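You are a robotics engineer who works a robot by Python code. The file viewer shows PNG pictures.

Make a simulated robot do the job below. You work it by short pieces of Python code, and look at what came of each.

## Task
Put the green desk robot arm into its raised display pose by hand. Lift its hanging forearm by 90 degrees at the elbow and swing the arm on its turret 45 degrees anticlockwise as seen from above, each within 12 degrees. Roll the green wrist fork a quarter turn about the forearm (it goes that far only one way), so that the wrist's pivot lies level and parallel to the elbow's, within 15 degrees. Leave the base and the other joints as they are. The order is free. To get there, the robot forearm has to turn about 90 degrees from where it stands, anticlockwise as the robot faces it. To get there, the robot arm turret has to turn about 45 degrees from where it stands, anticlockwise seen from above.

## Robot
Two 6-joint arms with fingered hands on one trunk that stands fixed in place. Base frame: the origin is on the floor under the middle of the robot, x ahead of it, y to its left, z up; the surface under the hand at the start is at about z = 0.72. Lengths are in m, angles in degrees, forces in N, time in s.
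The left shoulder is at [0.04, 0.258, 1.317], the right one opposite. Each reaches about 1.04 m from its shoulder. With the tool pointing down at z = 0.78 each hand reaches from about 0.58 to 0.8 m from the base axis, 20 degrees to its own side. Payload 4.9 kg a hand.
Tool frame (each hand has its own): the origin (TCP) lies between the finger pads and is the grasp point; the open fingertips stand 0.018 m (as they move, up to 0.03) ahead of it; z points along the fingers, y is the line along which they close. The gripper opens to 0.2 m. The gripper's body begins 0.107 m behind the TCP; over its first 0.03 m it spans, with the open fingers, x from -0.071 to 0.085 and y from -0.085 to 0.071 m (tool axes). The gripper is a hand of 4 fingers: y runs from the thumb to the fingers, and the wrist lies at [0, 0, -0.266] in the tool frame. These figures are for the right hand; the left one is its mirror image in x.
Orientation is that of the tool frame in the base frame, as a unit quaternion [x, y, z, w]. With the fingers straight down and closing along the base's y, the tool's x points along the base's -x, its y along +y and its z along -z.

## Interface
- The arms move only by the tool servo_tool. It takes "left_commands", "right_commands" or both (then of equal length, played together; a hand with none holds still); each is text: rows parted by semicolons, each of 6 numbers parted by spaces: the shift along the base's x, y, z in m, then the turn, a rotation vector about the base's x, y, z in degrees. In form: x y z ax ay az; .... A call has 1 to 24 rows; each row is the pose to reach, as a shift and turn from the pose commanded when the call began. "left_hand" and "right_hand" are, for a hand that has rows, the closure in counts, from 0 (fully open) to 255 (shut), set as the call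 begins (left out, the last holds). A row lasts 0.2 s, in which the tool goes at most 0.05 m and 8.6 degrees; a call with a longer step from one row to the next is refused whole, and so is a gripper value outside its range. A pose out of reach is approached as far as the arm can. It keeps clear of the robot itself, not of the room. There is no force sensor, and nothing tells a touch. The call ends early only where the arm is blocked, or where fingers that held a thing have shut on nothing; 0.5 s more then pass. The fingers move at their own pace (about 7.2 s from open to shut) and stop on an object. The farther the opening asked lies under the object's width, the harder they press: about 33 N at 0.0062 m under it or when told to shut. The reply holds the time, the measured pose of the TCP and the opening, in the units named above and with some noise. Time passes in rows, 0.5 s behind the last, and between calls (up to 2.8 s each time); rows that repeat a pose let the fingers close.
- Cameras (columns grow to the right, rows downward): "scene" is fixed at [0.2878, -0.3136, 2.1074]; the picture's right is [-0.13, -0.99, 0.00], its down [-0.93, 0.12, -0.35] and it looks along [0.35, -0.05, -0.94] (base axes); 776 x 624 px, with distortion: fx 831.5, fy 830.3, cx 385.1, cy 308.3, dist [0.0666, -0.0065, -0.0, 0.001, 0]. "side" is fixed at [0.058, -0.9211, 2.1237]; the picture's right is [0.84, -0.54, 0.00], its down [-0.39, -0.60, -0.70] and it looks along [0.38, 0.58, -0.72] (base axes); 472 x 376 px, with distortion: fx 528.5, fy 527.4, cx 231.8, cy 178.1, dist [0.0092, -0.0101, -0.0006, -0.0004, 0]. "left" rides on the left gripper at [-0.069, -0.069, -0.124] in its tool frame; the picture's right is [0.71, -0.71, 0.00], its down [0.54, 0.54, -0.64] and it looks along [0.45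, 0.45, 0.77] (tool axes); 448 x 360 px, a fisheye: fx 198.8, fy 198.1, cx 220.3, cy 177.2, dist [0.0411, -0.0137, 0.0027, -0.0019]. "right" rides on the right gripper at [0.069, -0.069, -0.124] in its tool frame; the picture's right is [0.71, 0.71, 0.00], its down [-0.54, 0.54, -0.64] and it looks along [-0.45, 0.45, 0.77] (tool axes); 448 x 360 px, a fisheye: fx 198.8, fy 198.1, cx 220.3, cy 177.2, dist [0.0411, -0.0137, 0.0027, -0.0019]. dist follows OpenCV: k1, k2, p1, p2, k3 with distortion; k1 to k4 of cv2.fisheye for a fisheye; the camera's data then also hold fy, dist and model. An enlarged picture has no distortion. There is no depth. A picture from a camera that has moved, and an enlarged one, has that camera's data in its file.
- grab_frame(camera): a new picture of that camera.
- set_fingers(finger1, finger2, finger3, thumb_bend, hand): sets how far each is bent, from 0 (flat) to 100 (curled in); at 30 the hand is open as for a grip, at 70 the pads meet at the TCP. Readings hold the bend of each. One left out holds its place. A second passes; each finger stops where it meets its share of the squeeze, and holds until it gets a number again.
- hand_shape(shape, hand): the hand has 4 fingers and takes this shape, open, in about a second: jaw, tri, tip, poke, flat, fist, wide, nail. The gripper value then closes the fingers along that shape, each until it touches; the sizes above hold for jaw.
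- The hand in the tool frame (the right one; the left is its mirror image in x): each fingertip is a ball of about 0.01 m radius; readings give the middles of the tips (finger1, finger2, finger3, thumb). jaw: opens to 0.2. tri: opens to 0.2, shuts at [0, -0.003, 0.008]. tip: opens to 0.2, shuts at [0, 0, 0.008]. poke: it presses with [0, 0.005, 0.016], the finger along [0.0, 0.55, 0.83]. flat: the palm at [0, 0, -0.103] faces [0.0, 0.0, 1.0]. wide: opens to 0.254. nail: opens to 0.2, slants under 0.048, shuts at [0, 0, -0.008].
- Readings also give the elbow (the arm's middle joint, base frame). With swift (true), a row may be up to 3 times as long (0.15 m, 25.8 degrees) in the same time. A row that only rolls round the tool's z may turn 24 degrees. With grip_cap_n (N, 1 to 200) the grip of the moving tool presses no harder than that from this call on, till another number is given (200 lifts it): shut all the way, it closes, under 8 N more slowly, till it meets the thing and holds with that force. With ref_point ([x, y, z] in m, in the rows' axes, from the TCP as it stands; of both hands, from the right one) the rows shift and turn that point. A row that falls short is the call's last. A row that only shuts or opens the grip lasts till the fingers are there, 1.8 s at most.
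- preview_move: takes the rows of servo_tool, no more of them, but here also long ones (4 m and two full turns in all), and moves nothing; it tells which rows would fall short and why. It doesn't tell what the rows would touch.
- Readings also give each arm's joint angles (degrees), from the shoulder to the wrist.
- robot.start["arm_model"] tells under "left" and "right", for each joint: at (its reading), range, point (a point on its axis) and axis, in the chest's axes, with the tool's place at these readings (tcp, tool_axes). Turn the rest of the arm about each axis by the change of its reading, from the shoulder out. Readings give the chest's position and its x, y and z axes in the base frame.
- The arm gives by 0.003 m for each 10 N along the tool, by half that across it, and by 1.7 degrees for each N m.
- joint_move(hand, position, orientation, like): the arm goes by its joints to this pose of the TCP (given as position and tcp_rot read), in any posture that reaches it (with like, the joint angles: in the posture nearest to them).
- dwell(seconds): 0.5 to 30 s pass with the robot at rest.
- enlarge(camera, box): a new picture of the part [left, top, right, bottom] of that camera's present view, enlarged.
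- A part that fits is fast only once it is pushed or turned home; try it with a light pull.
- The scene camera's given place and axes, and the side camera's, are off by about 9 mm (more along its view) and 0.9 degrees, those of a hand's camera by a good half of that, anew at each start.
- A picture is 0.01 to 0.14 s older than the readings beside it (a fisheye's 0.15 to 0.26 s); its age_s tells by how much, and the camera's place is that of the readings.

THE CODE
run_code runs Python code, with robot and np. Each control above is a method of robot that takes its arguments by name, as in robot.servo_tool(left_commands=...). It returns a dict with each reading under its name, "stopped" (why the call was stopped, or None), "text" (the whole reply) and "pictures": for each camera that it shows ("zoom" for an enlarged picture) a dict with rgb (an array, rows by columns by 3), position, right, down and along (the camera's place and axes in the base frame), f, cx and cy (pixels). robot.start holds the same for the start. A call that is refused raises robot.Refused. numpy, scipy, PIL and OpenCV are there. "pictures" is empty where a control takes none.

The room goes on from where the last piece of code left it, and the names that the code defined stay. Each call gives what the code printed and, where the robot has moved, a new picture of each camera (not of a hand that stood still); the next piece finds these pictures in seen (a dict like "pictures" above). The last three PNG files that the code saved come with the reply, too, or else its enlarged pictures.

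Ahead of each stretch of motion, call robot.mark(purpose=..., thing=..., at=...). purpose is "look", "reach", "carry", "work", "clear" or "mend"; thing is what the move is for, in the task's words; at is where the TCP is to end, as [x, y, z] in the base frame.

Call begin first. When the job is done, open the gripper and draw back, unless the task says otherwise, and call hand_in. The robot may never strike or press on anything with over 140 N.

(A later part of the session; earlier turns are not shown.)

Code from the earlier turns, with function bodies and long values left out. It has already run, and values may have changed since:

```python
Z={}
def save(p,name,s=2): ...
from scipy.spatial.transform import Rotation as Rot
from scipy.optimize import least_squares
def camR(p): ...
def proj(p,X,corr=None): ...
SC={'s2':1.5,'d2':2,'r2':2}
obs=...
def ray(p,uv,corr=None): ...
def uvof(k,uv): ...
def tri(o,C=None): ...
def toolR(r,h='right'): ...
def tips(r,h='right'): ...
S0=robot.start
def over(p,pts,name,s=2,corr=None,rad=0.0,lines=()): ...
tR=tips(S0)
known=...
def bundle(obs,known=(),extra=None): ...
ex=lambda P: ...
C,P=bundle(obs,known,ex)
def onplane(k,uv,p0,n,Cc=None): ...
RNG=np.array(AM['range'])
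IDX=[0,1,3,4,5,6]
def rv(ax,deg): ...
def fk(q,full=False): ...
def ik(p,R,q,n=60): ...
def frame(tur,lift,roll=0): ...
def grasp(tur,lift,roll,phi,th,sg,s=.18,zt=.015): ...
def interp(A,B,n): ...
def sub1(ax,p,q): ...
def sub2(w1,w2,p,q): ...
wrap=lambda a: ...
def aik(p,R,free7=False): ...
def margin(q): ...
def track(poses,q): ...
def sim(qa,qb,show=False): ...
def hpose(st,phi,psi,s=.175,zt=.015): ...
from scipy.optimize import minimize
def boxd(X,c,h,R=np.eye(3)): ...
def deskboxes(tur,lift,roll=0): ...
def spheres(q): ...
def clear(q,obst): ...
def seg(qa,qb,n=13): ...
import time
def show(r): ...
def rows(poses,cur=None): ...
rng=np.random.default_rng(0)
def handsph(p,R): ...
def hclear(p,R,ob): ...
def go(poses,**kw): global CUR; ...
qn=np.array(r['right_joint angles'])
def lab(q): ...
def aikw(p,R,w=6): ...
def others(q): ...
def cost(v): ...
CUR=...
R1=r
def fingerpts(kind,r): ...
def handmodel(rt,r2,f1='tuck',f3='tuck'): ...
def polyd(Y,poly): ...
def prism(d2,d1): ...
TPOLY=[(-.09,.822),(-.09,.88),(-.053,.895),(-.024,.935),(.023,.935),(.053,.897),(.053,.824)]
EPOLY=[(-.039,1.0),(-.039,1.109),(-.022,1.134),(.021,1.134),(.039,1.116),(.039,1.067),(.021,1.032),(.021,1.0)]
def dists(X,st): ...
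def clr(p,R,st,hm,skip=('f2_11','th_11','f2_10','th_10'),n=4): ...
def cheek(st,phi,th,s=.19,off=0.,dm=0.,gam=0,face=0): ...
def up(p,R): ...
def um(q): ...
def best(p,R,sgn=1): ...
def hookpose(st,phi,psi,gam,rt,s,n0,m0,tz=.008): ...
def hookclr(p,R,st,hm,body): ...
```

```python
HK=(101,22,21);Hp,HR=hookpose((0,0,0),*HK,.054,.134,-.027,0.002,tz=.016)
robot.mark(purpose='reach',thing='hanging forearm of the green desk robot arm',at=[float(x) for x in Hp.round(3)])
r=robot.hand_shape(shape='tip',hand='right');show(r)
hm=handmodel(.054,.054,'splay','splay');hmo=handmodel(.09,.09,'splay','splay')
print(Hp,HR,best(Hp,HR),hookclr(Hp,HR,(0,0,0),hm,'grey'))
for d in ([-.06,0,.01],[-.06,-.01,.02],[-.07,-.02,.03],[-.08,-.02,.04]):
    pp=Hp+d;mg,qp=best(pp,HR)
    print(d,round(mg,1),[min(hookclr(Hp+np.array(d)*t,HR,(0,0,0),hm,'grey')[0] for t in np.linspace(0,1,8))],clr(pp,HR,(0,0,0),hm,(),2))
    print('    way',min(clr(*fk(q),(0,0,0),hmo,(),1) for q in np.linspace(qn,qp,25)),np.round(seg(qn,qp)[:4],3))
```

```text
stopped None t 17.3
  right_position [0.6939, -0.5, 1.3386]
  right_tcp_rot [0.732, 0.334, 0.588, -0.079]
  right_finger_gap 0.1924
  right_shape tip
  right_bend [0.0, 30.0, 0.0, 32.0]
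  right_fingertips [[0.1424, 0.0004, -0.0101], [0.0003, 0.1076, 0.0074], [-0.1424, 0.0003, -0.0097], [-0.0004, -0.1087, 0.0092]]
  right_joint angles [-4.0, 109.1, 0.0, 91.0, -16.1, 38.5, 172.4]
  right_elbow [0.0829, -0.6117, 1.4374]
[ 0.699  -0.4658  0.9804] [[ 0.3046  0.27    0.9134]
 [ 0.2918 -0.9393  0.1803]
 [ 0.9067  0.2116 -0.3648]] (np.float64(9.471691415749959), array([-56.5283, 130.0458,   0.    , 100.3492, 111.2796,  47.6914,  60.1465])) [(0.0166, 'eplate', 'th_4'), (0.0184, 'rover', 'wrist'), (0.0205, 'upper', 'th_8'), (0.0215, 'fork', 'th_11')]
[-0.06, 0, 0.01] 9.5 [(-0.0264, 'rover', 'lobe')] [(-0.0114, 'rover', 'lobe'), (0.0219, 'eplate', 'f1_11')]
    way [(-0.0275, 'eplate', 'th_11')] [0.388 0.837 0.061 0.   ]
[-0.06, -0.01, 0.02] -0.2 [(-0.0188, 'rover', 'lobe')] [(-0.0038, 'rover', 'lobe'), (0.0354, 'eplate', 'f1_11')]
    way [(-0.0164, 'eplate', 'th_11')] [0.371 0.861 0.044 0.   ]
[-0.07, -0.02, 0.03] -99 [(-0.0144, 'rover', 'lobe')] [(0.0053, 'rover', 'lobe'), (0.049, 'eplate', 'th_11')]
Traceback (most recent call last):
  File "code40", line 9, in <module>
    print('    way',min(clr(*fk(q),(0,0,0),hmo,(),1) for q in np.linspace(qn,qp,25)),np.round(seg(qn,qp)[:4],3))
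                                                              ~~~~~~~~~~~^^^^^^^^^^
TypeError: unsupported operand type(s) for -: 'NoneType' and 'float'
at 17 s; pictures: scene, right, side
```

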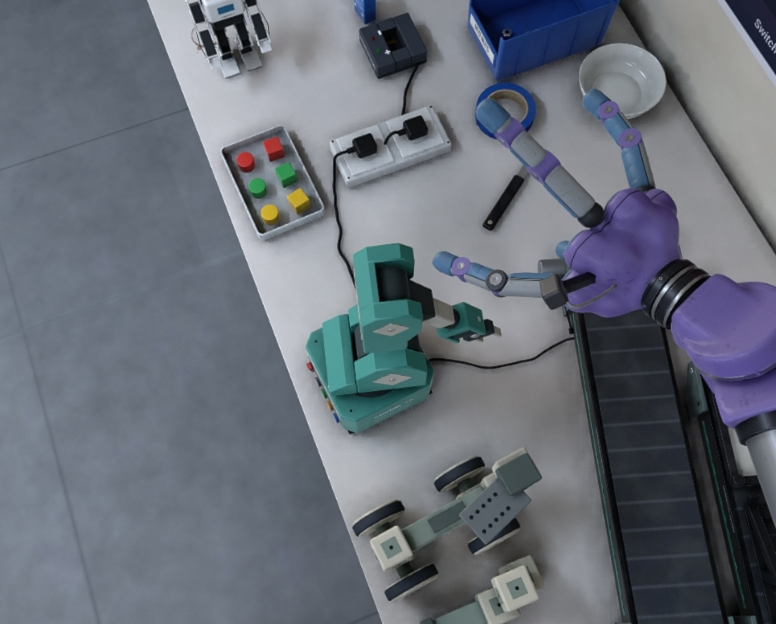

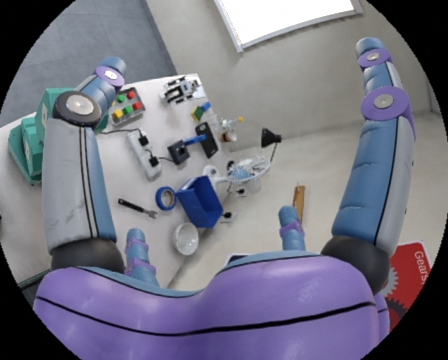

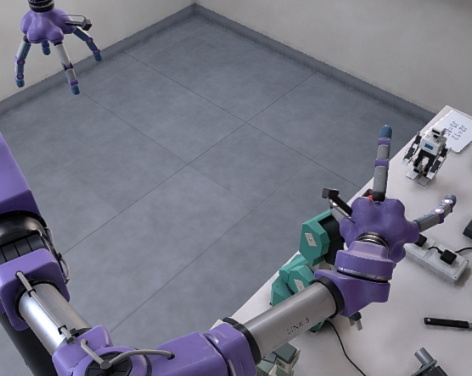

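```python
def trajopt(qa,qb,hms,sts,want,N=12,init=None,relax=None,iters=40,wq=.0006):
    "joint-space path; hms(t), sts(t) give hand model and desk-arm state; want(t,body) the clearance asked"
    ts=np.linspace(0,1,N+1);Q=np.linspace(qa,qb,N+1) if init is None else np.array(init,float)
    HM=[hms(t) for t in ts];ST=[sts(t) for t in ts];KEY=np.array([[0,0,0],[.1,0,-.05],[0,.1,-.05],[0,0,-.266]])
    def feat(i,q):
        p,R=fk(q);S,r,nm=HM[i];D=dists(p+S@R.T,ST[i]);c=[]
        for k,d in D.items():
            d=d-r
            if relax: d=relax(ts[i],k,d,nm)
            c.append(np.sqrt((np.maximum(0,want(ts[i],k)-d)**2).sum())*12)
        c+=[.02*max(0,x) for x in (-63-q[0],q[1]-144,102-q[1],abs(q[4])-158,20-q[5],abs(q[6])-172)]
        return np.r_[(p+KEY@R.T).ravel()*.5,q[IDX]*wq],np.array(c)
    def total(F):
        A=np.array([f[0] for f in F]);return np.r_[np.diff(A,axis=0).ravel(),2*np.diff(A,2,axis=0).ravel(),np.concatenate([f[1] for f in F[1:-1]])]
    def unpack(v): Q2=Q.copy();Q2[1:-1,IDX]=v.reshape(-1,6);return Q2
    def res(v): return total([feat(i,q) for i,q in enumerate(unpack(v))])
    def jac(v):
        Q2=unpack(v);F=[feat(i,q) for i,q in enumerate(Q2)];r0=total(F);J=[]
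        for i in range(1,N):
            for j in IDX:
                q=Q2[i].copy();q[j]+=.05;G=list(F);G[i]=feat(i,q);J.append((total(G)-r0)/.05)
        return np.array(J).T
    s=least_squares(res,Q[1:-1,IDX].ravel(),jac,max_nfev=iters);return unpack(s.x)
def hm_tip(r):
    S,ra,nm=handmodel(r,r,'splay','splay');S=S.copy()
    for i,k in enumerate(nm):
        if k[:3] in('f1_','f3_'): S[i,2]+=.008*int(k[3:])/11
        if k[:3] in('f2_','th_'): S[i,2]+=np.interp(r,[.01,.05,.07,.11],[0,.008,.008,0])*int(k[3:])/11
    return S,ra,nm
qh=best(Hp,HR)[1]
def want(t,k):
    if k=='rover': return .03
    w=np.interp(t,[0,.6,.85,1],[.05,.035,.017,.015])
    return min(w,np.interp(t,[.8,.92],[.02,.003])) if k=='grey' else w
qmid=best(Hp+[-.075,-.01,.07],HR)[1];print(qmid)
t0=time.time()
if qmid is None: qmid=ik(Hp+[-.075,-.0,.07],HR,qh)[0]
init=np.vstack([np.linspace(qn,qmid,13)[:-1],np.linspace(qmid,qh,9)])
QA=trajopt(qn,qh,lambda t:hm_tip(np.interp(t,[0,.55],[.11,.054])),lambda t:(0,0,0),want,N=20,init=init)
print(time.time()-t0)
for i,q in enumerate(QA): print(i,q.round(0),fk(q)[0].round(3),clr(*fk(q),(0,0,0),hm_tip(np.interp(i/20,[0,.55],[.11,.054])),(),3))
```

```text
None
4.119797468185425
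0 [ -4. 109.   0.  91. -16.  38. 172.] [ 0.694 -0.5    1.339] [(0.1654, 'eplate', 'th_11'), (0.2062, 'black', 'f3_11'), (0.2226, 'grey', 'f3_11')]
1 [ -7. 106.   0.  92.  -5.  35. 160.] [ 0.702 -0.499  1.316] [(0.1436, 'eplate', 'th_11'), (0.1853, 'black', 'f3_11'), (0.1975, 'grey', 'f3_11')]
2 [-11. 104.   0.  93.   9.  32. 147.] [ 0.708 -0.499  1.292] [(0.1227, 'eplate', 'th_11'), (0.1659, 'black', 'f3_11'), (0.1747, 'grey', 'f3_11')]
3 [-14. 103.   0.  94.  23.  30. 133.] [ 0.712 -0.501  1.267] [(0.1025, 'eplate', 'th_11'), (0.1451, 'black', 'th_11'), (0.1547, 'grey', 'f3_11')]
4 [-18. 102.   0.  95.  38.  30. 118.] [ 0.713 -0.504  1.242] [(0.0829, 'eplate', 'th_11'), (0.1239, 'black', 'th_11'), (0.1386, 'grey', 'f3_11')]
5 [-22. 102.   0.  96.  52.  31. 102.] [ 0.713 -0.507  1.215] [(0.0652, 'eplate', 'th_11'), (0.1025, 'black', 'th_11'), (0.1203, 'fork', 'f3_11')]
6 [-26. 102.   0.  98.  65.  32.  88.] [ 0.71  -0.512  1.187] [(0.0512, 'eplate', 'th_11'), (0.0823, 'black', 'th_11'), (0.1034, 'fork', 'f3_11')]
7 [-30. 104.   0.  99.  75.  35.  75.] [ 0.707 -0.517  1.158] [(0.041, 'eplate', 'th_11'), (0.0672, 'black', 'th_11'), (0.0948, 'fork', 'f3_11')]
8 [-34. 105.   0. 100.  84.  38.  62.] [ 0.701 -0.522  1.129] [(0.048, 'eplate', 'th_10'), (0.0574, 'black', 'th_10'), (0.0737, 'grey', 'th_10')]
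9 [-37. 105.   0. 101.  90.  38.  52.] [ 0.694 -0.526  1.099] [(0.0467, 'black', 'th_10'), (0.053, 'eplate', 'th_4'), (0.0532, 'grey', 'th_10')]
10 [-38. 104.   0. 102.  95.  35.  44.] [ 0.684 -0.524  1.07 ] [(0.0374, 'black', 'th_10'), (0.0401, 'grey', 'th_10'), (0.0593, 'fork', 'th_10')]
11 [-37. 102.   0. 104.  99.  28.  42.] [ 0.672 -0.514  1.043] [(0.0242, 'grey', 'th_11'), (0.0356, 'fork', 'th_11'), (0.0358, 'black', 'th_11')]
12 [-36. 101.   0. 106. 102.  21.  45.] [ 0.659 -0.493  1.021] [(0.0175, 'grey', 'th_11'), (0.0302, 'rover', 'lobe'), (0.0344, 'fork', 'th_11')]
13 [-36. 102.   0. 106. 110.  20.  39.] [ 0.659 -0.491  1.019] [(0.018, 'grey', 'th_11'), (0.0286, 'rover', 'lobe'), (0.0306, 'eplate', 'f1_11')]
14 [-35. 101.   0. 107. 119.  20.  28.] [ 0.659 -0.496  1.017] [(0.0171, 'grey', 'th_11'), (0.0276, 'eplate', 'f1_11'), (0.0276, 'fork', 'th_11')]
15 [-35. 102.   0. 107. 124.  25.  20.] [ 0.667 -0.513  1.031] [(0.0186, 'grey', 'th_11'), (0.0237, 'fork', 'th_11'), (0.0411, 'black', 'th_10')]
16 [-36. 102.   0. 106. 123.  25.  21.] [ 0.67  -0.517  1.032] [(0.0206, 'grey', 'th_11'), (0.0232, 'fork', 'th_11'), (0.0431, 'black', 'th_10')]
17 [-37. 104.   0. 105. 118.  22.  30.] [ 0.67  -0.511  1.025] [(0.0146, 'grey', 'th_11'), (0.0192, 'fork', 'th_11'), (0.0386, 'eplate', 'f1_11')]
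18 [-39. 109.   0. 104. 112.  22.  42.] [ 0.67  -0.501  1.013] [(0.0084, 'grey', 'th_11'), (0.0174, 'fork', 'th_11'), (0.0258, 'eplate', 'f1_11')]
19 [-46. 117.   0. 103. 108.  29.  54.] [ 0.676 -0.486  0.997] [(0.002, 'grey', 'th_11'), (0.0152, 'fork', 'th_11'), (0.0154, 'eplate', 'f1_11')]
20 [-57. 130.   0. 100. 111.  48.  60.] [ 0.699 -0.466  0.98 ] [(0.0009, 'grey', 'th_9'), (0.0156, 'eplate', 'th_4'), (0.0176, 'upper', 'th_7')]
at 17 s; pictures: none, as the robot has not moved
```

```python
def trajopt2(Q,HM,ST,want,extra,fix=(0,),relax=None,iters=60,wq=.0006,w=None):
    Q=np.array(Q,float);N=len(Q);free=[i for i in range(N) if i not in fix];KEY=np.array([[0,0,0],[.1,0,-.05],[0,.1,-.05],[0,0,-.266]])
    def feat(i,q):
        p,R=fk(q);S,r,nm=HM[i];D=dists(p+S@R.T,ST[i]);c=[]
        for k,d in D.items():
            d=d-r
            if relax: d=relax(i,k,d,nm)
            c.append(np.sqrt((np.maximum(0,want(i,k)-d)**2).sum())*10)
        c+=[.02*max(0,x) for x in (-62-q[0],q[1]-144,106-q[1],abs(q[4])-155,25-q[5],abs(q[6])-172)]
        return np.r_[(p+KEY@R.T).ravel()*.5,q[IDX]*wq],np.r_[c,extra(i,p,R)]
    def total(F):
        A=np.array([f[0] for f in F]);return np.r_[np.diff(A,axis=0).ravel(),1.5*np.diff(A,2,axis=0).ravel(),np.concatenate([F[i][1] for i in free])]
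    def unpack(v):
        Q2=Q.copy();Q2[np.ix_(free,IDX)]=v.reshape(-1,6);return Q2
    def res(v): return total([feat(i,q) for i,q in enumerate(unpack(v))])
    def jac(v):
        Q2=unpack(v);F=[feat(i,q) for i,q in enumerate(Q2)];r0=total(F);J=[]
        for i in free:
            for j in IDX:
                q=Q2[i].copy();q[j]+=.02;G=list(F);G[i]=feat(i,q);J.append((total(G)-r0)/.02)
        return np.array(J).T
    s=least_squares(res,Q[np.ix_(free,IDX)].ravel(),jac,max_nfev=iters);print('cost',s.cost);return unpack(s.x)
def thumbway(RT,S_=.132):
    way=[(0,.085,-.035),(0,.05,-.042),(0,.02,-.043),(0,-.005,-.043),(0,-.025,-.038),(0,-.033,-.025),(0,-.034,-.011),(0,-.032,.002),(0,-.027,.003)]+[(l,-.026,.003) for l in (7,14,21,28,35,42)]
    T=[];ST=[]
    for l,n0,m0 in way:
        E,a,n,m=frame(0,l);T.append(E+a*S_+n*n0+m*m0);ST.append((0,l,0))
    return T,ST
def plan_hook(RT,qstart,npre,r0):
    T,ST=thumbway(RT);tz=hm_tip(RT)[0][-1];Qi=[];q=qh
    for t,st in zip(T,ST):
        R=cheek(st,103-st[1]*.6,30,gam=15-st[1]*.3)[1];q=ik(t-R@tz,R,qh)[0];Qi.append(q)
    Q=np.vstack([np.linspace(qstart,Qi[0],npre+1)[:-1],Qi]);STs=[(0,0,0)]*npre+ST
    HM=[hm_tip(np.interp(i,[0,npre],[r0,RT])) for i in range(len(Q))]
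    def want(i,k): return .03 if k=='rover' else .045 if i<npre else .03 if i<npre+2 else .018
    def relax(i,k,d,nm):
        if k=='grey' and i>=npre+5:
            for s_,add in (('th_11',1),('th_10',.03),('th_9',.02),('th_8',.014),('th_7',.005)): d[nm.index(s_)]+=add
        return d
    def extra(i,p,R): return (p+R@tz-T[i-npre])*(2 if i<npre+2 else 25) if i>=npre else np.zeros(3)
    Q=trajopt2(Q,HM,STs,want,extra,relax=relax)
    for i,q in enumerate(Q):
        p,R=fk(q);E,a,n,m=frame(*STs[i][:2]);h=-R[:,2]
        print(i,q.round(0),p.round(3),((p+R@tz-E)@np.c_[a,n,m]).round(3),'phi %.0f psi %.0f'%(np.degrees(np.arccos(h@a)),np.degrees(np.arctan2(h@n,-h@m))),clr(p,R,STs[i],HM[i],(),3))
    return Q
QA=plan_hook(.054,qn,7,.11)
QB=plan_hook(.07,qn,7,.11)
```

```text
1654, 'eplate', 'th_11'), (0.2062, 'black', 'f3_11'), (0.2226, 'grey', 'f3_11')]
1 [ -6. 107.   0.  92. -18.  35. 172.] [ 0.699 -0.508  1.299] [-0.099  0.189 -0.015] phi 90 psi 36 [(0.1285, 'eplate', 'th_11'), (0.1732, 'black', 'th_11'), (0.2049, 'grey', 'f3_11')]
2 [ -9. 106.   0.  92. -20.  32. 172.] [ 0.702 -0.516  1.259] [-0.059  0.172 -0.011] phi 93 psi 36 [(0.0978, 'eplate', 'th_11'), (0.1373, 'black', 'th_11'), (0.1744, 'upper', 'th_11')]
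3 [-13. 106.   0.  92. -22.  29. 172.] [ 0.701 -0.525  1.218] [-0.019  0.156 -0.012] phi 96 psi 36 [(0.0774, 'eplate', 'th_11'), (0.1087, 'black', 'th_11'), (0.1429, 'upper', 'th_11')]
4 [-16. 106.   0.  92. -25.  27. 172.] [ 0.697 -0.533  1.178] [ 0.022  0.141 -0.016] phi 100 psi 36 [(0.0674, 'eplate', 'th_11'), (0.0928, 'black', 'th_11'), (0.1175, 'grey', 'th_11')]
5 [-19. 106.   0.  92. -28.  26. 172.] [ 0.689 -0.54   1.139] [ 0.062  0.125 -0.026] phi 104 psi 38 [(0.0783, 'eplate', 'th_11'), (0.0836, 'black', 'th_11'), (0.0935, 'grey', 'th_11')]
6 [-23. 107.   0.  92. -29.  26. 171.] [ 0.679 -0.544  1.101] [ 0.098  0.108 -0.038] phi 107 psi 40 [(0.0758, 'black', 'th_11'), (0.0825, 'grey', 'th_11'), (0.0902, 'eplate', 'th_11')]
7 [-28. 109.   0.  92. -19.  25. 162.] [ 0.671 -0.54   1.066] [ 0.124  0.086 -0.047] phi 108 psi 42 [(0.0642, 'eplate', 'f1_11'), (0.0665, 'fork', 'th_11'), (0.0692, 'grey', 'th_11')]
8 [-35. 111.   0.  92.  11.  25. 138.] [ 0.669 -0.519  1.038] [ 0.13   0.053 -0.049] phi 103 psi 42 [(0.042, 'fork', 'th_11'), (0.0423, 'grey', 'th_11'), (0.0448, 'eplate', 'f1_11')]
9 [-41. 114.   0.  95.  48.  25. 108.] [ 0.671 -0.497  1.015] [ 0.132  0.02  -0.043] phi 100 psi 38 [(0.0197, 'grey', 'th_11'), (0.0286, 'eplate', 'f1_11'), (0.0297, 'fork', 'th_11')]
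10 [-45. 116.   0.  98.  69.  25.  94.] [ 0.668 -0.48   0.996] [ 0.132 -0.005 -0.043] phi 101 psi 36 [(0.0179, 'eplate', 'f1_11'), (0.0189, 'grey', 'th_11'), (0.0296, 'fork', 'th_11')]
11 [-48. 121.   0.  98.  78.  24.  98.] [ 0.671 -0.466  0.98 ] [ 0.132 -0.025 -0.038] phi 104 psi 37 [(0.0152, 'eplate', 'f1_11'), (0.0159, 'grey', 'th_11'), (0.0227, 'fork', 'f2_11')]
12 [-50. 125.   0.  99.  94.  26.  88.] [ 0.68  -0.461  0.974] [ 0.132 -0.033 -0.025] phi 106 psi 35 [(0.0114, 'grey', 'th_11'), (0.0165, 'fork', 'f2_11'), (0.0171, 'eplate', 'f1_11')]
13 [-54. 128.   0.  97.  96.  37.  82.] [ 0.693 -0.46   0.974] [ 0.132 -0.033 -0.011] phi 102 psi 31 [(0.0072, 'grey', 'th_10'), (0.0161, 'upper', 'th_10'), (0.0175, 'eplate', 'f1_11')]
14 [-59. 130.   0.  95.  97.  47.  76.] [ 0.704 -0.462  0.976] [ 0.132 -0.032  0.002] phi 98 psi 28 [(0.0034, 'grey', 'th_9'), (0.0172, 'eplate', 'th_4'), (0.0172, 'upper', 'th_8')]
15 [-58. 130.   0.  97. 101.  48.  70.] [ 0.703 -0.465  0.98 ] [ 0.132 -0.027  0.003] phi 98 psi 25 [(-0.0004, 'grey', 'th_9'), (0.0175, 'eplate', 'th_4'), (0.0178, 'grip', 'f3_11')]
16 [-56. 127.   0.  99. 106.  47.  63.] [ 0.7  -0.48  0.99] [ 0.132 -0.026  0.003] phi 97 psi 23 [(-0.0007, 'grey', 'th_9'), (0.0203, 'grip', 'f3_11'), (0.022, 'fork', 'th_11')]
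17 [-53. 124.   0. 100. 109.  44.  60.] [ 0.698 -0.494  0.999] [ 0.132 -0.026  0.003] phi 95 psi 22 [(-0.0008, 'grey', 'th_9'), (0.022, 'fork', 'th_11'), (0.0265, 'black', 'th_7')]
18 [-49. 121.   0.  98. 103.  37.  65.] [ 0.7   -0.506  1.011] [ 0.132 -0.026  0.003] phi 92 psi 24 [(-0.0018, 'grey', 'th_9'), (0.0197, 'fork', 'f2_11'), (0.0275, 'black', 'th_7')]
19 [-47. 121.   0.  92.  77.  33.  82.] [ 0.709 -0.512  1.03 ] [ 0.132 -0.027  0.002] phi 84 psi 30 [(-0.003, 'grey', 'th_9'), (0.0162, 'grip', 'f3_10'), (0.0221, 'fork', 'th_10')]
20 [-54. 131.   0.  72.  33.  60.  79.] [ 0.723 -0.492  1.068] [ 0.13  -0.022  0.   ] phi 65 psi 46 [(-0.0091, 'grey', 'th_9'), (0.0084, 'eplate', 'f1_11'), (0.0107, 'fork', 'th_8')]
21 [-52. 134.   0.  70.  20.  60.  90.] [ 0.727 -0.491  1.08 ] [ 0.129 -0.024 -0.001] phi 64 psi 53 [(-0.0092, 'grey', 'th_9'), (0.01, 'fork', 'th_7'), (0.0118, 'eplate', 'f1_11')]
cost 0.07689751538773225
0 [ -4. 109.   0.  91. -16.  38. 172.] [ 0.694 -0.5    1.339] [-0.142  0.193 -0.03 ] phi 87 psi 37 [(0.1654, 'eplate', 'th_11'), (0.2062, 'black', 'f3_11'), (0.2226, 'grey', 'f3_11')]
1 [ -7. 108.   0.  91. -17.  38. 165.] [ 0.696 -0.507  1.3  ] [-0.097  0.176 -0.029] phi 89 psi 37 [(0.1236, 'eplate', 'th_11'), (0.1691, 'black', 'th_11'), (0.2064, 'upper', 'th_11')]
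2 [-10. 108.   0.  91. -17.  36. 158.] [ 0.698 -0.515  1.261] [-0.053  0.161 -0.028] phi 92 psi 38 [(0.0927, 'eplate', 'th_11'), (0.1321, 'black', 'th_11'), (0.1677, 'upper', 'th_11')]
3 [-14. 108.   0.  90. -15.  34. 151.] [ 0.699 -0.522  1.223] [-0.01   0.146 -0.028] phi 94 psi 38 [(0.0741, 'eplate', 'th_11'), (0.1062, 'black', 'th_11'), (0.1375, 'upper', 'th_11')]
4 [-19. 109.   0.  90. -12.  32. 143.] [ 0.699 -0.53   1.185] [ 0.032  0.133 -0.028] phi 97 psi 38 [(0.072, 'eplate', 'th_11'), (0.0939, 'black', 'th_11'), (0.1121, 'grey', 'th_11')]
5 [-23. 110.   0.  90.  -6.  29. 134.] [ 0.698 -0.536  1.149] [ 0.07   0.119 -0.029] phi 100 psi 38 [(0.0837, 'black', 'th_11'), (0.0846, 'eplate', 'th_11'), (0.0915, 'grey', 'th_11')]
6 [-28. 112.   0.  90.   1.  27. 126.] [ 0.696 -0.539  1.114] [ 0.104  0.103 -0.031] phi 102 psi 38 [(0.0722, 'eplate', 'f1_11'), (0.0736, 'black', 'th_11'), (0.0785, 'grey', 'th_11')]
7 [-33. 113.   0.  90.  11.  25. 119.] [ 0.693 -0.536  1.081] [ 0.128  0.082 -0.035] phi 103 psi 39 [(0.0462, 'eplate', 'f1_11'), (0.0574, 'fork', 'th_11'), (0.0611, 'grey', 'th_11')]
8 [-37. 115.   0.  91.  26.  25. 115.] [ 0.688 -0.521  1.051] [ 0.133  0.05  -0.041] phi 102 psi 39 [(0.0337, 'eplate', 'f1_11'), (0.0342, 'fork', 'th_11'), (0.035, 'grey', 'th_11')]
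9 [-42. 117.   0.  92.  42.  26. 109.] [ 0.684 -0.504  1.026] [ 0.132  0.02  -0.043] phi 102 psi 39 [(0.0196, 'grey', 'th_11'), (0.0251, 'eplate', 'f1_11'), (0.0297, 'fork', 'th_11')]
10 [-46. 119.   0.  93.  57.  28. 103.] [ 0.681 -0.49   1.003] [ 0.132 -0.005 -0.043] phi 101 psi 39 [(0.018, 'eplate', 'f1_11'), (0.019, 'grey', 'th_11'), (0.0297, 'fork', 'th_11')]
11 [-50. 122.   0.  94.  72.  32.  95.] [ 0.681 -0.477  0.986] [ 0.132 -0.025 -0.038] phi 100 psi 37 [(0.0166, 'grey', 'th_11'), (0.0178, 'eplate', 'f1_11'), (0.0262, 'upper', 'th_11')]
12 [-54. 125.   0.  95.  86.  37.  84.] [ 0.689 -0.473  0.979] [ 0.132 -0.033 -0.025] phi 100 psi 32 [(0.0119, 'grey', 'th_11'), (0.0173, 'upper', 'th_11'), (0.0218, 'eplate', 'f1_11')]
13 [-56. 127.   0.  97.  98.  43.  73.] [ 0.697 -0.474  0.979] [ 0.132 -0.034 -0.011] phi 99 psi 27 [(0.0069, 'grey', 'th_10'), (0.0167, 'upper', 'th_11'), (0.0225, 'fork', 'th_11')]
14 [-57. 130.   0.  99. 109.  49.  63.] [ 0.703 -0.476  0.981] [ 0.132 -0.032  0.002] phi 100 psi 21 [(0.0033, 'grey', 'th_9'), (0.0174, 'upper', 'th_8'), (0.0194, 'eplate', 'th_4')]
15 [-57. 129.   0. 101. 115.  51.  56.] [ 0.699 -0.48   0.985] [ 0.132 -0.027  0.003] phi 101 psi 18 [(-0.0003, 'grey', 'th_9'), (0.0181, 'eplate', 'th_4'), (0.0194, 'upper', 'th_7')]
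16 [-53. 126.   0. 102. 118.  47.  52.] [ 0.697 -0.495  0.995] [ 0.132 -0.026  0.002] phi 101 psi 18 [(-0.0013, 'grey', 'th_9'), (0.022, 'fork', 'th_11'), (0.0266, 'black', 'th_7')]
17 [-50. 123.   0.  99. 107.  39.  56.] [ 0.704 -0.505  1.011] [ 0.132 -0.026  0.002] phi 96 psi 23 [(-0.0026, 'grey', 'th_9'), (0.0143, 'grip', 'f3_11'), (0.0219, 'fork', 'th_11')]
18 [-58. 127.   0.  81.  62.  61.  58.] [ 0.719 -0.495  1.049] [ 0.131 -0.024  0.001] phi 72 psi 31 [(-0.0069, 'grey', 'th_9'), (0.0115, 'eplate', 'f1_11'), (0.0131, 'grip', 'f3_8')]
19 [-55. 127.   0.  79.  52.  58.  63.] [ 0.722 -0.497  1.064] [ 0.13  -0.025  0.   ] phi 69 psi 34 [(-0.0066, 'grey', 'th_9'), (0.0125, 'fork', 'th_8'), (0.0128, 'eplate', 'f1_11')]
20 [-48. 125.   0.  83.  46.  47.  69.] [ 0.723 -0.499  1.081] [ 0.13  -0.025  0.001] phi 69 psi 35 [(-0.007, 'grey', 'th_9'), (0.0128, 'fork', 'th_8'), (0.0132, 'eplate', 'f1_11')]
21 [-41. 123.   0.  87.  40.  35.  75.] [ 0.724 -0.499  1.098] [ 0.13  -0.025  0.001] phi 70 psi 35 [(-0.007, 'grey', 'th_9'), (0.0131, 'fork', 'th_8'), (0.0142, 'eplate', 'f1_11')]
at 17 s; pictures: none, as the robot has not moved
```

```python
from scipy.interpolate import CubicSpline
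import io,contextlib
with contextlib.redirect_stdout(io.StringIO()): QB=plan_hook(.062,qn,7,.11)
def resample(Q,n): return CubicSpline(np.linspace(0,1,len(Q)),Q)(np.linspace(0,1,n+1))[1:]
def steps(poses):
    A=[CUR]+list(poses);return max(np.linalg.norm(a[0]-b[0]) for a,b in zip(A,A[1:])),max(np.degrees(Rot.from_matrix(a[1]@b[1].T).magnitude()) for a,b in zip(A,A[1:]))
def pv_(poses):
    t=robot.preview_move(right_commands=rows(poses))['text'];print(steps(poses),t.split('\n')[0]);return t.startswith('every')
poses=[fk(q) for q in resample(QB[:8],13)]
print(QB[7].round(0),min(clr(*x,(0,0,0),hm_tip(.11),(),1) for x in poses))
robot.mark(purpose='reach',thing='hanging forearm of the green desk robot arm',at=[float(x) for x in fk(QB[15])[0].round(3)])
if pv_(poses): r=go(poses,right_hand=122)
```

```text
[-33. 115.   0.  90.   0.  25. 139.] [(0.0499, 'eplate', 'f1_11')]
(np.float64(0.022263688375528244), np.float64(2.703058642917362)) every row is in reach
stopped None t 20.4
  right_position [0.6917, -0.5381, 1.07]
  right_tcp_rot [0.759, 0.471, 0.448, 0.049]
  right_finger_gap 0.104
  right_shape tip
  right_bend [0.0, 49.0, 0.0, 49.0]
  right_fingertips [[0.1466, 0.0008, -0.0135], [-0.0002, 0.0617, 0.0085], [-0.1462, -0.0001, -0.0127], [-0.0003, -0.0623, 0.0076]]
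  right_joint angles [-33.8, 116.0, 0.0, 88.8, 4.4, 25.6, 135.6]
  right_elbow [0.1568, -0.5944, 1.4361]
["right joints allow a turn about the tool's z of: [30.0, -310.0]"]
at 20 s; pictures: scene, right, side
```

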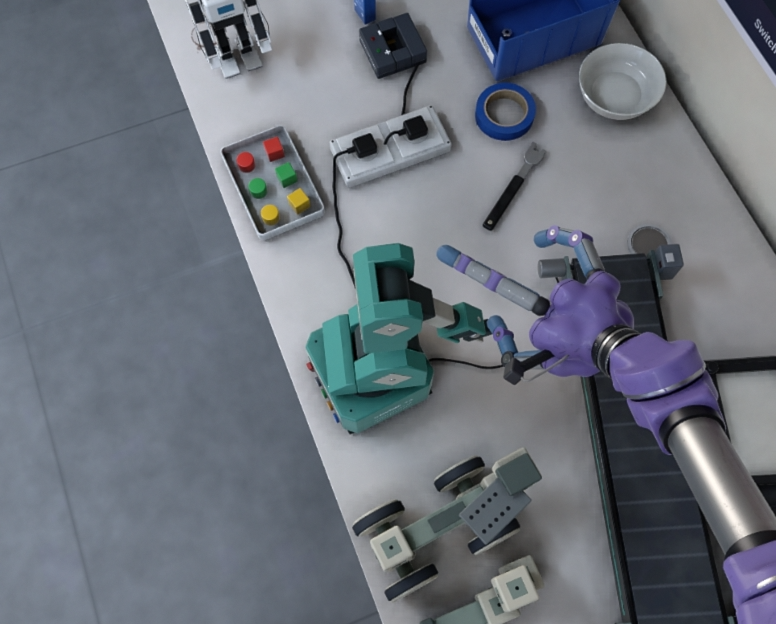

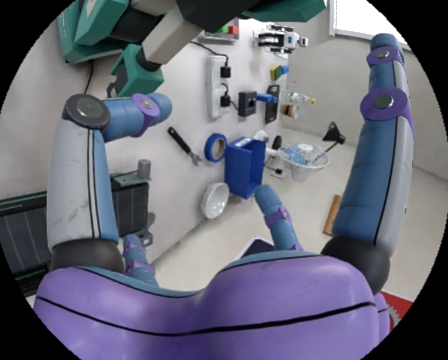

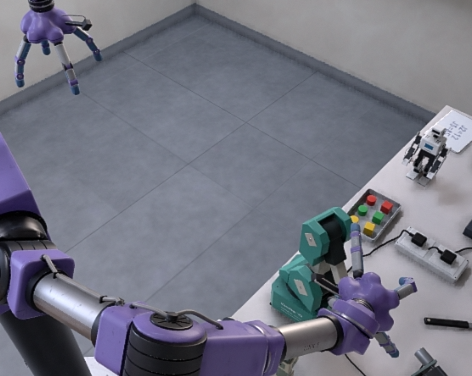

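```python
def hm_tip(r):
    S,ra,nm=handmodel(r,r,'splay','splay');S=S.copy()
    for i,k in enumerate(nm):
        if k[:3] in('f1_','f3_'): S[i,2]+=.005*int(k[3:])/11
    return S,ra,nm
def boxlines(c,h,R):
    L=[]
    for i in range(3):
        j,k=(i+1)%3,(i+2)%3
        for a in(-1,1):
            for b in(-1,1):
                o=c+R[:,j]*h[j]*a+R[:,k]*h[k]*b;L.append((o-R[:,i]*h[i],o+R[:,i]*h[i]))
    return L
def wire(st):
    E,a,n,m=frame(*st[:2]);Ra=np.c_[a,n,m];_,_,n2,m2=frame(*st);Rf=np.c_[a,n2,m2]
    return boxlines(E+a*.06,[.025,.0195,.02],Ra)+boxlines(E+a*.117,[.032,.013,.013],Ra)+boxlines(E+a*.1895,[.0255,.0265,.0195],Rf)+boxlines(E+a*.2435,[.007,.025,.009],Rf)+[(E-m*.053,E+m*.053),(E+a*.25,E+a*.284)]
def look(cam,st,name,half=None,center=None,pts=(),s=None,lines=True):
    k={'scene':'s','side':'d','right':'r'}[cam];p0=robot.grab_frame(camera=cam)['pictures'][cam];E,a,n,m=frame(*st)
    u=proj(p0,E+a*.15 if center is None else center,C[k])[0];h=half or {'s':110,'d':60,'r':80}[k];H,W=p0['rgb'].shape[:2]
    x0=int(np.clip(u[0]-h,0,W-2*h));y0=int(np.clip(u[1]-h*.8,0,H-1.6*h))
    z=robot.enlarge(camera=cam,box=[x0,y0,x0+2*h,y0+int(1.6*h)])['pictures']['zoom'];s=s or (1.5 if k=='s' else 2)
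    over(z,pts,name,s,C[k],.01,wire(st) if lines else ());key=k+'_%d'%len(Z);Z[key]=z;SC[key]=s;print(name,key);return key
R2=r
look('right',(0,0,0),'a.png',pts=tips(r));look('scene',(0,0,0),'b.png',pts=tips(r));look('side',(0,0,0),'c.png',pts=tips(r))
```

```text
a.png r_26
b.png s_27
c.png d_28
at 20 s; pictures: a.png, b.png, c.png
```

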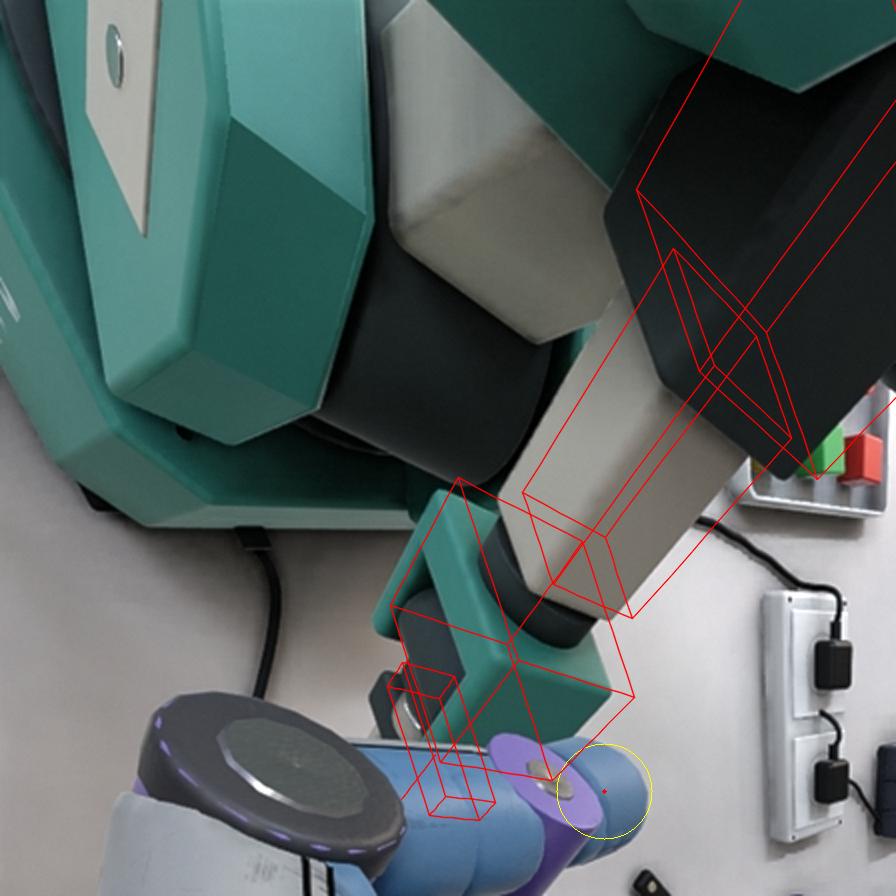

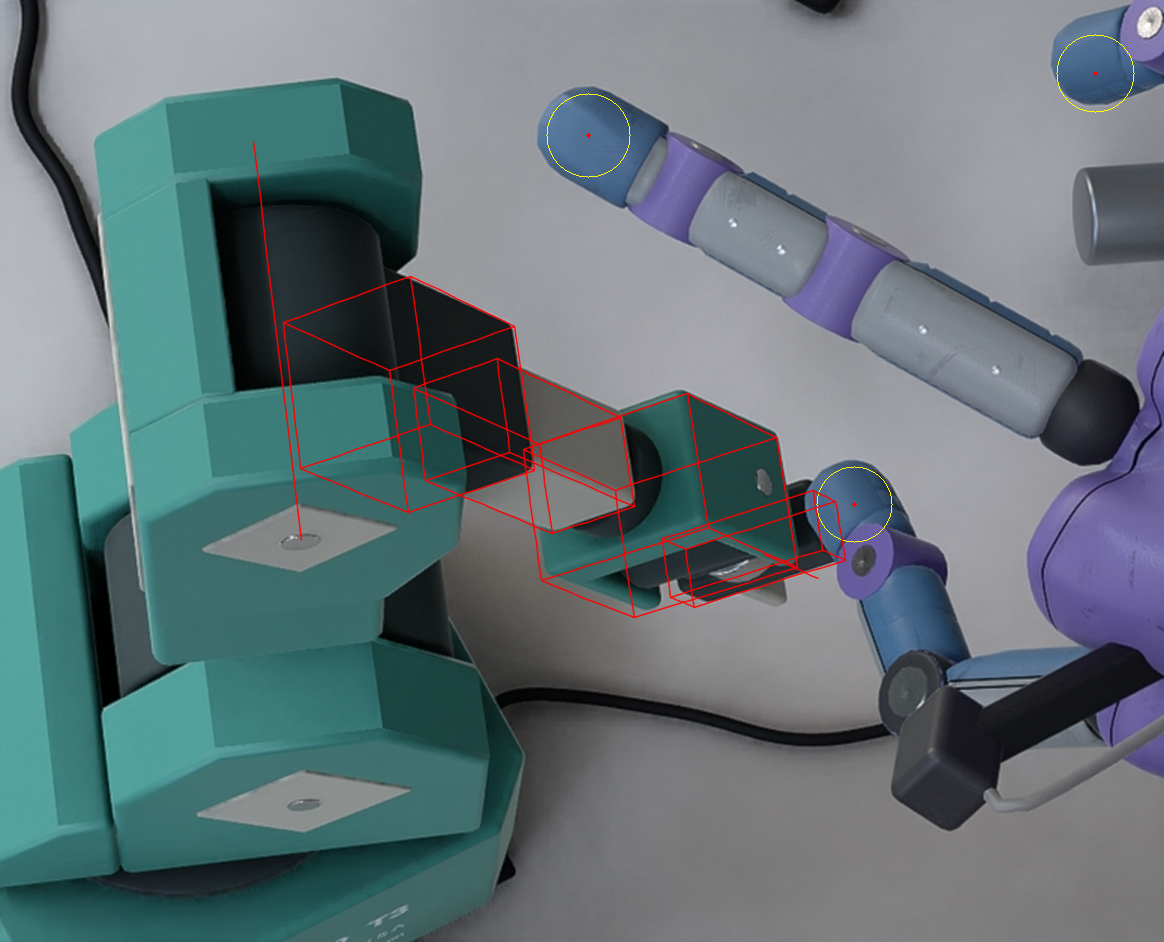

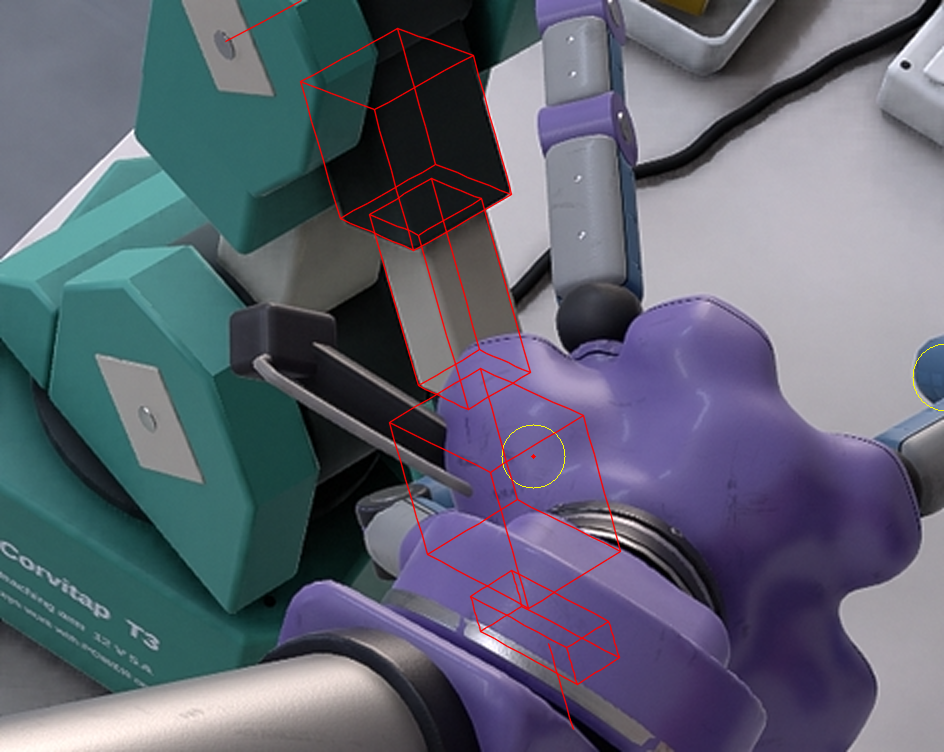

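```python
for k,uv in {'spin':(116,55),'sd1':(146,236),'b_on':(668,388),'b_of':(790,479),'g_on':(535,592),'g_of':(612,620),'f_t_on':(497,664),'f_t_of':(612,695),'f_t_in':(441,489),'screw3':(185,433),'ps3':(788,596),'ps1':(792,839)}.items(): obs[k]['r_26']=uv
t2=tips(R2);t1=tips(R1)
known2=known+[('r_26',(602,790),t2[3]),('s_27',(586,133),t2[0]),('s_27',(852,503),t2[3]),('s_27',(1092,68),t2[1]),('s10',(438,132),t1[1]),('s10',(123,474),t1[3]),('s10',(450,470),t1[2]),('r3',(285,470),tR[2])]
R0_=toolR(S0);p0_=np.array(S0['right_position'])
known2+=[('r0',(903,262),p0_+R0_@[.0933,-.0125,-.0577]),('r0',(850,172),p0_+R0_@[.1066,-.012,-.0187]),('r0',(725,540),tR[1])]
C_old=C;P_old=P
C,P=bundle(obs,known2,ex)
E,a,n,m=frame(0,0)
for k in ['wpin','f_t_on','f_t_of','f_t_in','f_b_on','f_b_of','g_on','g_of','b_on','b_of','tip_on','epin','spin','screw','screw2','screw3','foot1','foot2']: print(k,P[k],P[k]-P_old[k],(P[k]-E)@np.c_[a,n,m])
for k,uv,x in known2: print(k,((proj(Z[k],x,C[k[0]])[0]-uvof(k,uv))/Z[k]['f']*np.linalg.norm(x-Z[k]['position'])*1000).round(1))
```

```text
rms 0.8148427630457238 max 8.390970103560585
s [ 0.0014 -0.007   0.0196] [-0.3456 -0.8228  0.0488]
d [0.0009 0.0075 0.0123] [ 0.1995 -0.1319  0.5341]
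r [-0.0015  0.0035  0.0026] [-0.0218  0.704   0.2716]
wpin [ 0.6958 -0.4918  0.9326] [-0.0014  0.0028 -0.007 ] [0.204  0.0216 0.0002]
f_t_on [ 0.6784 -0.4699  0.9588] [-0.0013  0.0025 -0.0072] [ 0.1702  0.0186 -0.0176]
f_t_of [ 0.7153 -0.4697  0.9616] [-0.001   0.0025 -0.0077] [0.1675 0.0194 0.0192]
f_t_in [ 0.6783 -0.4279  0.9316] [-0.0013  0.0032 -0.0064] [ 0.169  -0.0315 -0.0185]
f_b_on [ 0.6754 -0.499   0.9204] [-0.0015  0.0029 -0.007 ] [ 0.2184  0.021  -0.0201]
f_b_of [ 0.7145 -0.4997  0.9191] [-0.0015  0.0028 -0.007 ] [0.2195 0.0203 0.019 ]
g_on [ 0.6837 -0.4514  0.9671] [-0.0008  0.0024 -0.0069] [ 0.1529  0.0078 -0.0127]
g_of [ 0.7089 -0.4513  0.9668] [-0.0012  0.0027 -0.0065] [0.1529 0.0072 0.0126]
b_on [ 0.678  -0.4201  1.0214] [ 0.0006  0.0021 -0.0085] [ 0.0905  0.0126 -0.0189]
b_of [ 0.7165 -0.4203  1.0229] [-0.0009  0.0025 -0.0063] [0.0889 0.0131 0.0195]
tip_on [ 0.6889 -0.5329  0.8592] [-0.002   0.0032 -0.0071] [ 0.2879  0.0143 -0.006 ]
epin [ 0.6445 -0.3558  1.0832] [-0.0003  0.0023 -0.0055] [ 0.0035 -0.0051 -0.0535]
spin [ 0.6374 -0.3546  0.8728] [-0.0016  0.004  -0.0064] [ 0.1767 -0.1246 -0.0607]
screw [ 0.6147 -0.2852  0.8073] [-0.0019  0.0049 -0.0061] [ 0.192  -0.2185 -0.0846]
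screw2 [ 0.7361 -0.2416  0.8075] [-0.0015  0.005  -0.0058] [ 0.1661 -0.2561  0.036 ]
screw3 [ 0.658  -0.4074  0.8073] [-0.0021  0.0043 -0.0063] [ 0.2604 -0.1182 -0.0392]
foot1 [ 0.5962 -0.2771  0.7182] [-0.0026  0.0055 -0.0057] [ 0.2612 -0.2751 -0.1031]
foot2 [ 0.6489 -0.4236  0.7155] [-0.0029  0.0048 -0.0062] [ 0.3454 -0.1564 -0.0479]
d5 [ 1.7 -4.7]
d5 [ 0.6 -5.4]
d5 [-2.1 -5.4]
s5 [3.  0.2]
s5 [ 1.1 -3.1]
d6 [4.1 1.8]
d6 [2.1 2.9]
d6 [1.8 0.5]
d6 [-0.2  2.7]
r_26 [-0.4  4.3]
s_27 [ 2.  -1.9]
s_27 [ 3.2 -3. ]
s_27 [ 3.1 -2.3]
s10 [1.3 0.8]
s10 [1.8 0. ]
s10 [ 1.6 -0.2]
r3 [-0.3  4.7]
r0 [3.3 1.4]
r0 [2.4 0.3]
r0 [0.  2.7]
at 20 s; pictures: none, as the robot has not moved
```

```python
def bundle2(obs,known):
    names=list(obs); X0=np.array([P[n] if n in P else tri(obs[n],C) for n in names])
    sig={'s':np.r_[.006,.006,.014,[np.radians(.6)]*3],'d':np.r_[.006,.006,.014,[np.radians(.6)]*3],'r':np.r_[.004,.004,.006,[np.radians(.4)]*3],'e':np.r_[[.002]*3,[np.radians(.25)]*3]}
    def cc(C,k): return C[k[0]]+(C['e'] if k[0]=='r' and k!='r_26' else 0)
    def res(v,pr=False):
        C={'s':v[:6],'d':v[6:12],'r':v[12:18],'e':v[18:24]};X=v[24:].reshape(-1,3);r=[C[k]/sig[k] for k in C]
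        for n,x in zip(names,X):
            for k,uv in obs[n].items():
                p=Z[k];dist=np.linalg.norm(x-p['position']);e=(proj(p,x,cc(C,k))[0]-uvof(k,uv))/p['f']*dist*((x-p['position'])@p['along']/dist)
                r.append(e/0.0007)
                if pr and abs(e).max()>.001: print('  ',n,k,(e*1000).round(1))
        for k,uv,x in known:
            p=Z[k];dist=(x-p['position'])@p['along'];e=(proj(p,x,C[k[0]])[0]-uvof(k,uv))/p['f']*dist
            r.append(e/(0.0008 if k[0]=='r' else .0015 if k=='s_27' else .003))
            if pr: print('  known',k,(e*1000).round(1))
        r.append(ex(dict(zip(names,X))));return np.concatenate(r)
    s=least_squares(res,np.r_[C['s'],C['d'],C['r'],np.zeros(6),X0.ravel()],loss='soft_l1',f_scale=2);v=s.x;res(v,True)
    Cn={'s':v[:6],'d':v[6:12],'r':v[12:18],'e':v[18:24]}
    for k in Cn: print(k,Cn[k][:3],np.degrees(Cn[k][3:]))
    return Cn,dict(zip(names,v[24:].reshape(-1,3)))
C,P=bundle2(obs,known2)
for k in ['wpin','f_t_on','f_t_of','f_t_in','f_b_on','f_b_of','g_on','g_of','b_on','b_of','tip_on','epin','spin','screw','screw2','screw3','foot1','foot2']: print(k,P[k],P[k]-P_old[k])
```

```text
f_t_of r_26 [ 1.  -0.3]
   ps1 r_26 [ 0.2 -1.4]
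   ps3 r_26 [0.2 2.6]
  known d5 [ 1.  -3.9]
  known d5 [-0.4 -4.5]
  known d5 [-3.3 -4.7]
  known s5 [1.9 0.8]
  known s5 [-0.1 -2.3]
  known d6 [2.5 0.7]
  known d6 [0.5 0.9]
  known d6 [ 0.6 -0.4]
  known d6 [-1.5  1. ]
  known r_26 [-0.6  1.4]
  known s_27 [ 0.2 -1.6]
  known s_27 [ 0.5 -2.6]
  known s_27 [ 0.6 -1.7]
  known s10 [0.6 1.6]
  known s10 [0.9 0.6]
  known s10 [0.6 0.5]
  known r3 [-0.4  0.3]
  known r0 [ 1.  -0.4]
  known r0 [ 0.5 -1. ]
  known r0 [-1.2 -0.7]
s [-0.0028 -0.0084  0.0203] [-0.4179 -0.4753 -0.0805]
d [0.0014 0.0009 0.0106] [-0.1204 -0.107   0.5586]
r [-0.0005  0.0054  0.0011] [-0.3951  0.6237  0.0713]
e [-0.0015 -0.0002  0.0015] [ 0.587  -0.1423  0.037 ]
wpin [ 0.6949 -0.4948  0.9344] [-0.0023 -0.0003 -0.0053]
f_t_on [ 0.6776 -0.4727  0.9605] [-0.0021 -0.0003 -0.0055]
f_t_of [ 0.7144 -0.4725  0.9631] [-0.0019 -0.0004 -0.0061]
f_t_in [ 0.6772 -0.431   0.9334] [-0.0024  0.     -0.0047]
f_b_on [ 0.6745 -0.5021  0.9223] [-0.0024 -0.0002 -0.0052]
f_b_of [ 0.7136 -0.5028  0.9208] [-0.0024 -0.0003 -0.0053]
g_on [ 0.6827 -0.4541  0.9687] [-0.0017 -0.0004 -0.0053]
g_of [ 0.7082 -0.4542  0.9681] [-0.002  -0.0001 -0.0052]
b_on [ 0.6768 -0.4226  1.0234] [-0.0006 -0.0004 -0.0064]
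b_of [ 0.7157 -0.4229  1.0243] [-0.0016 -0.0002 -0.005 ]
tip_on [ 0.6879 -0.5363  0.8613] [-0.0031 -0.0001 -0.0051]
epin [ 0.6441 -0.3582  1.0839] [-0.0007 -0.0001 -0.0048]
spin [ 0.6362 -0.3583  0.8748] [-0.0028  0.0003 -0.0044]
screw [ 0.6134 -0.2894  0.809 ] [-0.0032  0.0007 -0.0044]
screw2 [ 0.7344 -0.2461  0.8089] [-0.0032  0.0005 -0.0044]
screw3 [ 0.6566 -0.4113  0.8091] [-0.0034  0.0005 -0.0045]
foot1 [ 0.5947 -0.2819  0.7204] [-0.0042  0.0007 -0.0035]
foot2 [ 0.6474 -0.428   0.718 ] [-0.0044  0.0004 -0.0038]
at 20 s; pictures: none, as the robot has not moved
```

```python
T0=np.array([.6965,-.329,0]);EZ=1.0835;H0=-90.7
E,a,n,m=frame(0,0)
for k in ['wpin','f_t_on','f_t_of','f_t_in','f_b_on','f_b_of','g_on','g_of','b_on','b_of','tip_on','epin']: print(k,(P[k]-E)@np.c_[a,n,m])
TPOLY=[(x,z-.004) for x,z in TPOLY];EPOLY=[(x,z-.005) for x,z in EPOLY]
print('hand psi -40..85 by 5')
for phi in (35,45,55,62,68):
  print(phi,clr(*cheek((0,50,0),phi,-15,.172,face=90),(0,50,0),hm_tip(.03),n=3),clr(*cheek((0,90,90),phi,-15,.172,face=90),(0,90,90),hm_tip(.03),n=3))
  for st in [(0,35),(0,45),(0,55),(0,65),(0,75),(0,90),(5,65),(5,75),(5,90),(10,90),(15,90),(20,90)]:
    row=''
    for psi in range(-40,86,5):
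        m_,q=best(*cheek((*st,0),phi,psi,.172));row+=('|' if psi in (0,45) else '')+('.' if m_==-99 else 'x' if m_<0 else str(min(9,int(m_))))
    print('   %8s'%(st,),row)
```

```text
wpin [0.1997 0.0282 0.0005]
f_t_on [ 0.1658  0.0248 -0.0172]
f_t_of [0.1633 0.0258 0.0197]
f_t_in [ 0.1647 -0.0249 -0.018 ]
f_b_on [ 0.214   0.0276 -0.0198]
f_b_of [0.2153 0.027  0.0192]
g_on [ 0.1485  0.014  -0.0123]
g_of [0.1489 0.0135 0.0132]
b_on [ 0.0856  0.0189 -0.0186]
b_of [0.0848 0.0192 0.0204]
tip_on [ 0.2836  0.0213 -0.0061]
epin [-0.0004  0.0001 -0.052 ]
hand psi -40..85 by 5
35 [(0.0011, 'grip', 'f3_3'), (0.0065, 'grey', 'f2_11'), (0.0097, 'fork', 'th_9')] [(0.0011, 'grip', 'f3_3'), (0.0065, 'grey', 'f2_11'), (0.0097, 'fork', 'th_9')]
    (0, 35) ........|.........|.........
    (0, 45) ........|.........|.........
    (0, 55) ........|.........|.........
    (0, 65) ........|..2456777|6531.....
    (0, 75) .....158|999999999|99997641.
    (0, 90) 26999999|999999999|9975320..
    (5, 65) ........|.........|.........
    (5, 75) ........|035799999|98641....
    (5, 90) ..048999|999999999|86421....
   (10, 90) .....158|999999876|4310.....
   (15, 90) ........|146766543|10.......
   (20, 90) ........|.....1110|.........
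45 [(-0.0008, 'grip', 'f3_1'), (0.0065, 'grey', 'f2_11'), (0.0098, 'fork', 'f2_9')] [(-0.0008, 'grip', 'f3_1'), (0.0065, 'grey', 'f2_11'), (0.0098, 'fork', 'f2_9')]
    (0, 35) ........|.........|.........
    (0, 45) ........|.........|.........
    (0, 55) ........|..0357888|7642.....
    (0, 65) ......04|899999999|99999840.
    (0, 75) ....4999|999999999|999986420
    (0, 90) 59999999|999999999|997520...
    (5, 65) ........|.25799999|99852....
    (5, 75) .....048|999999999|9997531..
    (5, 90) .0599999|999999999|97520....
   (10, 90) ...05999|999999999|7520.....
   (15, 90) .....059|999999986|420......
   (20, 90) ........|378877643|10.......
55 [(-0.0005, 'grip', 'f3_2'), (0.0065, 'grey', 'f2_11'), (0.0095, 'fork', 'f2_9')] [(-0.0005, 'grip', 'f3_2'), (0.0065, 'grey', 'f2_11'), (0.0095, 'fork', 'f2_9')]
    (0, 35) ........|.........|.........
    (0, 45) ........|...146889|8752.....
    (0, 55) ........|389999999|9999983..
    (0, 65) .....179|999999999|999998531
    (0, 75) ...39999|976699999|99998520.
    (0, 90) 5999995x|..x499999|99630....
    (5, 65) .......4|899999999|99997420.
    (5, 75) ....1699|999999999|9997520..
    (5, 90) .3999999|999999999|9852.....
   (10, 90) ...59999|999999999|9630.....
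   (15, 90) ....2799|999999999|641......
   (20, 90) ......38|999999986|41.......
62 [(0.0015, 'grip', 'f3_3'), (0.0065, 'grey', 'f2_11'), (0.0093, 'fork', 'f2_9')] [(0.0015, 'grip', 'f3_3'), (0.0065, 'grey', 'f2_11'), (0.0093, 'fork', 'f2_9')]
    (0, 35) ........|.....2345|431......
    (0, 45) ........|.15999999|999974...
    (0, 55) .......3|999999999|999999640
    (0, 65) .....499|984347999|99999742.
    (0, 75) ...59995|x....3999|9999741..
    (0, 90) 599991..|....x9999|9951.....
    (5, 65) ......39|999999999|9999742..
    (5, 75) ....4999|999999999|999741...
    (5, 90) .3999999|656999999|9840.....
   (10, 90) ..179999|999999999|962......
   (15, 90) ....5999|999999999|741......
   (20, 90) .....389|999999998|52.......
68 [(0.0049, 'grip', 'f3_4'), (0.0065, 'grey', 'f2_11'), (0.0091, 'fork', 'f2_9')] [(0.0049, 'grip', 'f3_4'), (0.0065, 'grey', 'f2_11'), (0.0091, 'fork', 'f2_9')]
    (0, 35) ........|...268999|99852....
    (0, 45) ........|059999999|99999950.
    (0, 55) ......06|999767999|999999631
    (0, 65) ....0699|7x....599|99999631.
    (0, 75) ...5998x|......599|999952...
    (0, 90) 49996...|.......0.|.........
    (5, 65) .....069|999999999|9999631..
    (5, 75) ....5999|975667999|999730...
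    (5, 90) .3999982|...067423|562......
   (10, 90) ..289999|999533589|952......
   (15, 90) ...17999|999999999|841......
   (20, 90) .....599|999999999|63.......
at 20 s; pictures: none, as the robot has not moved
```

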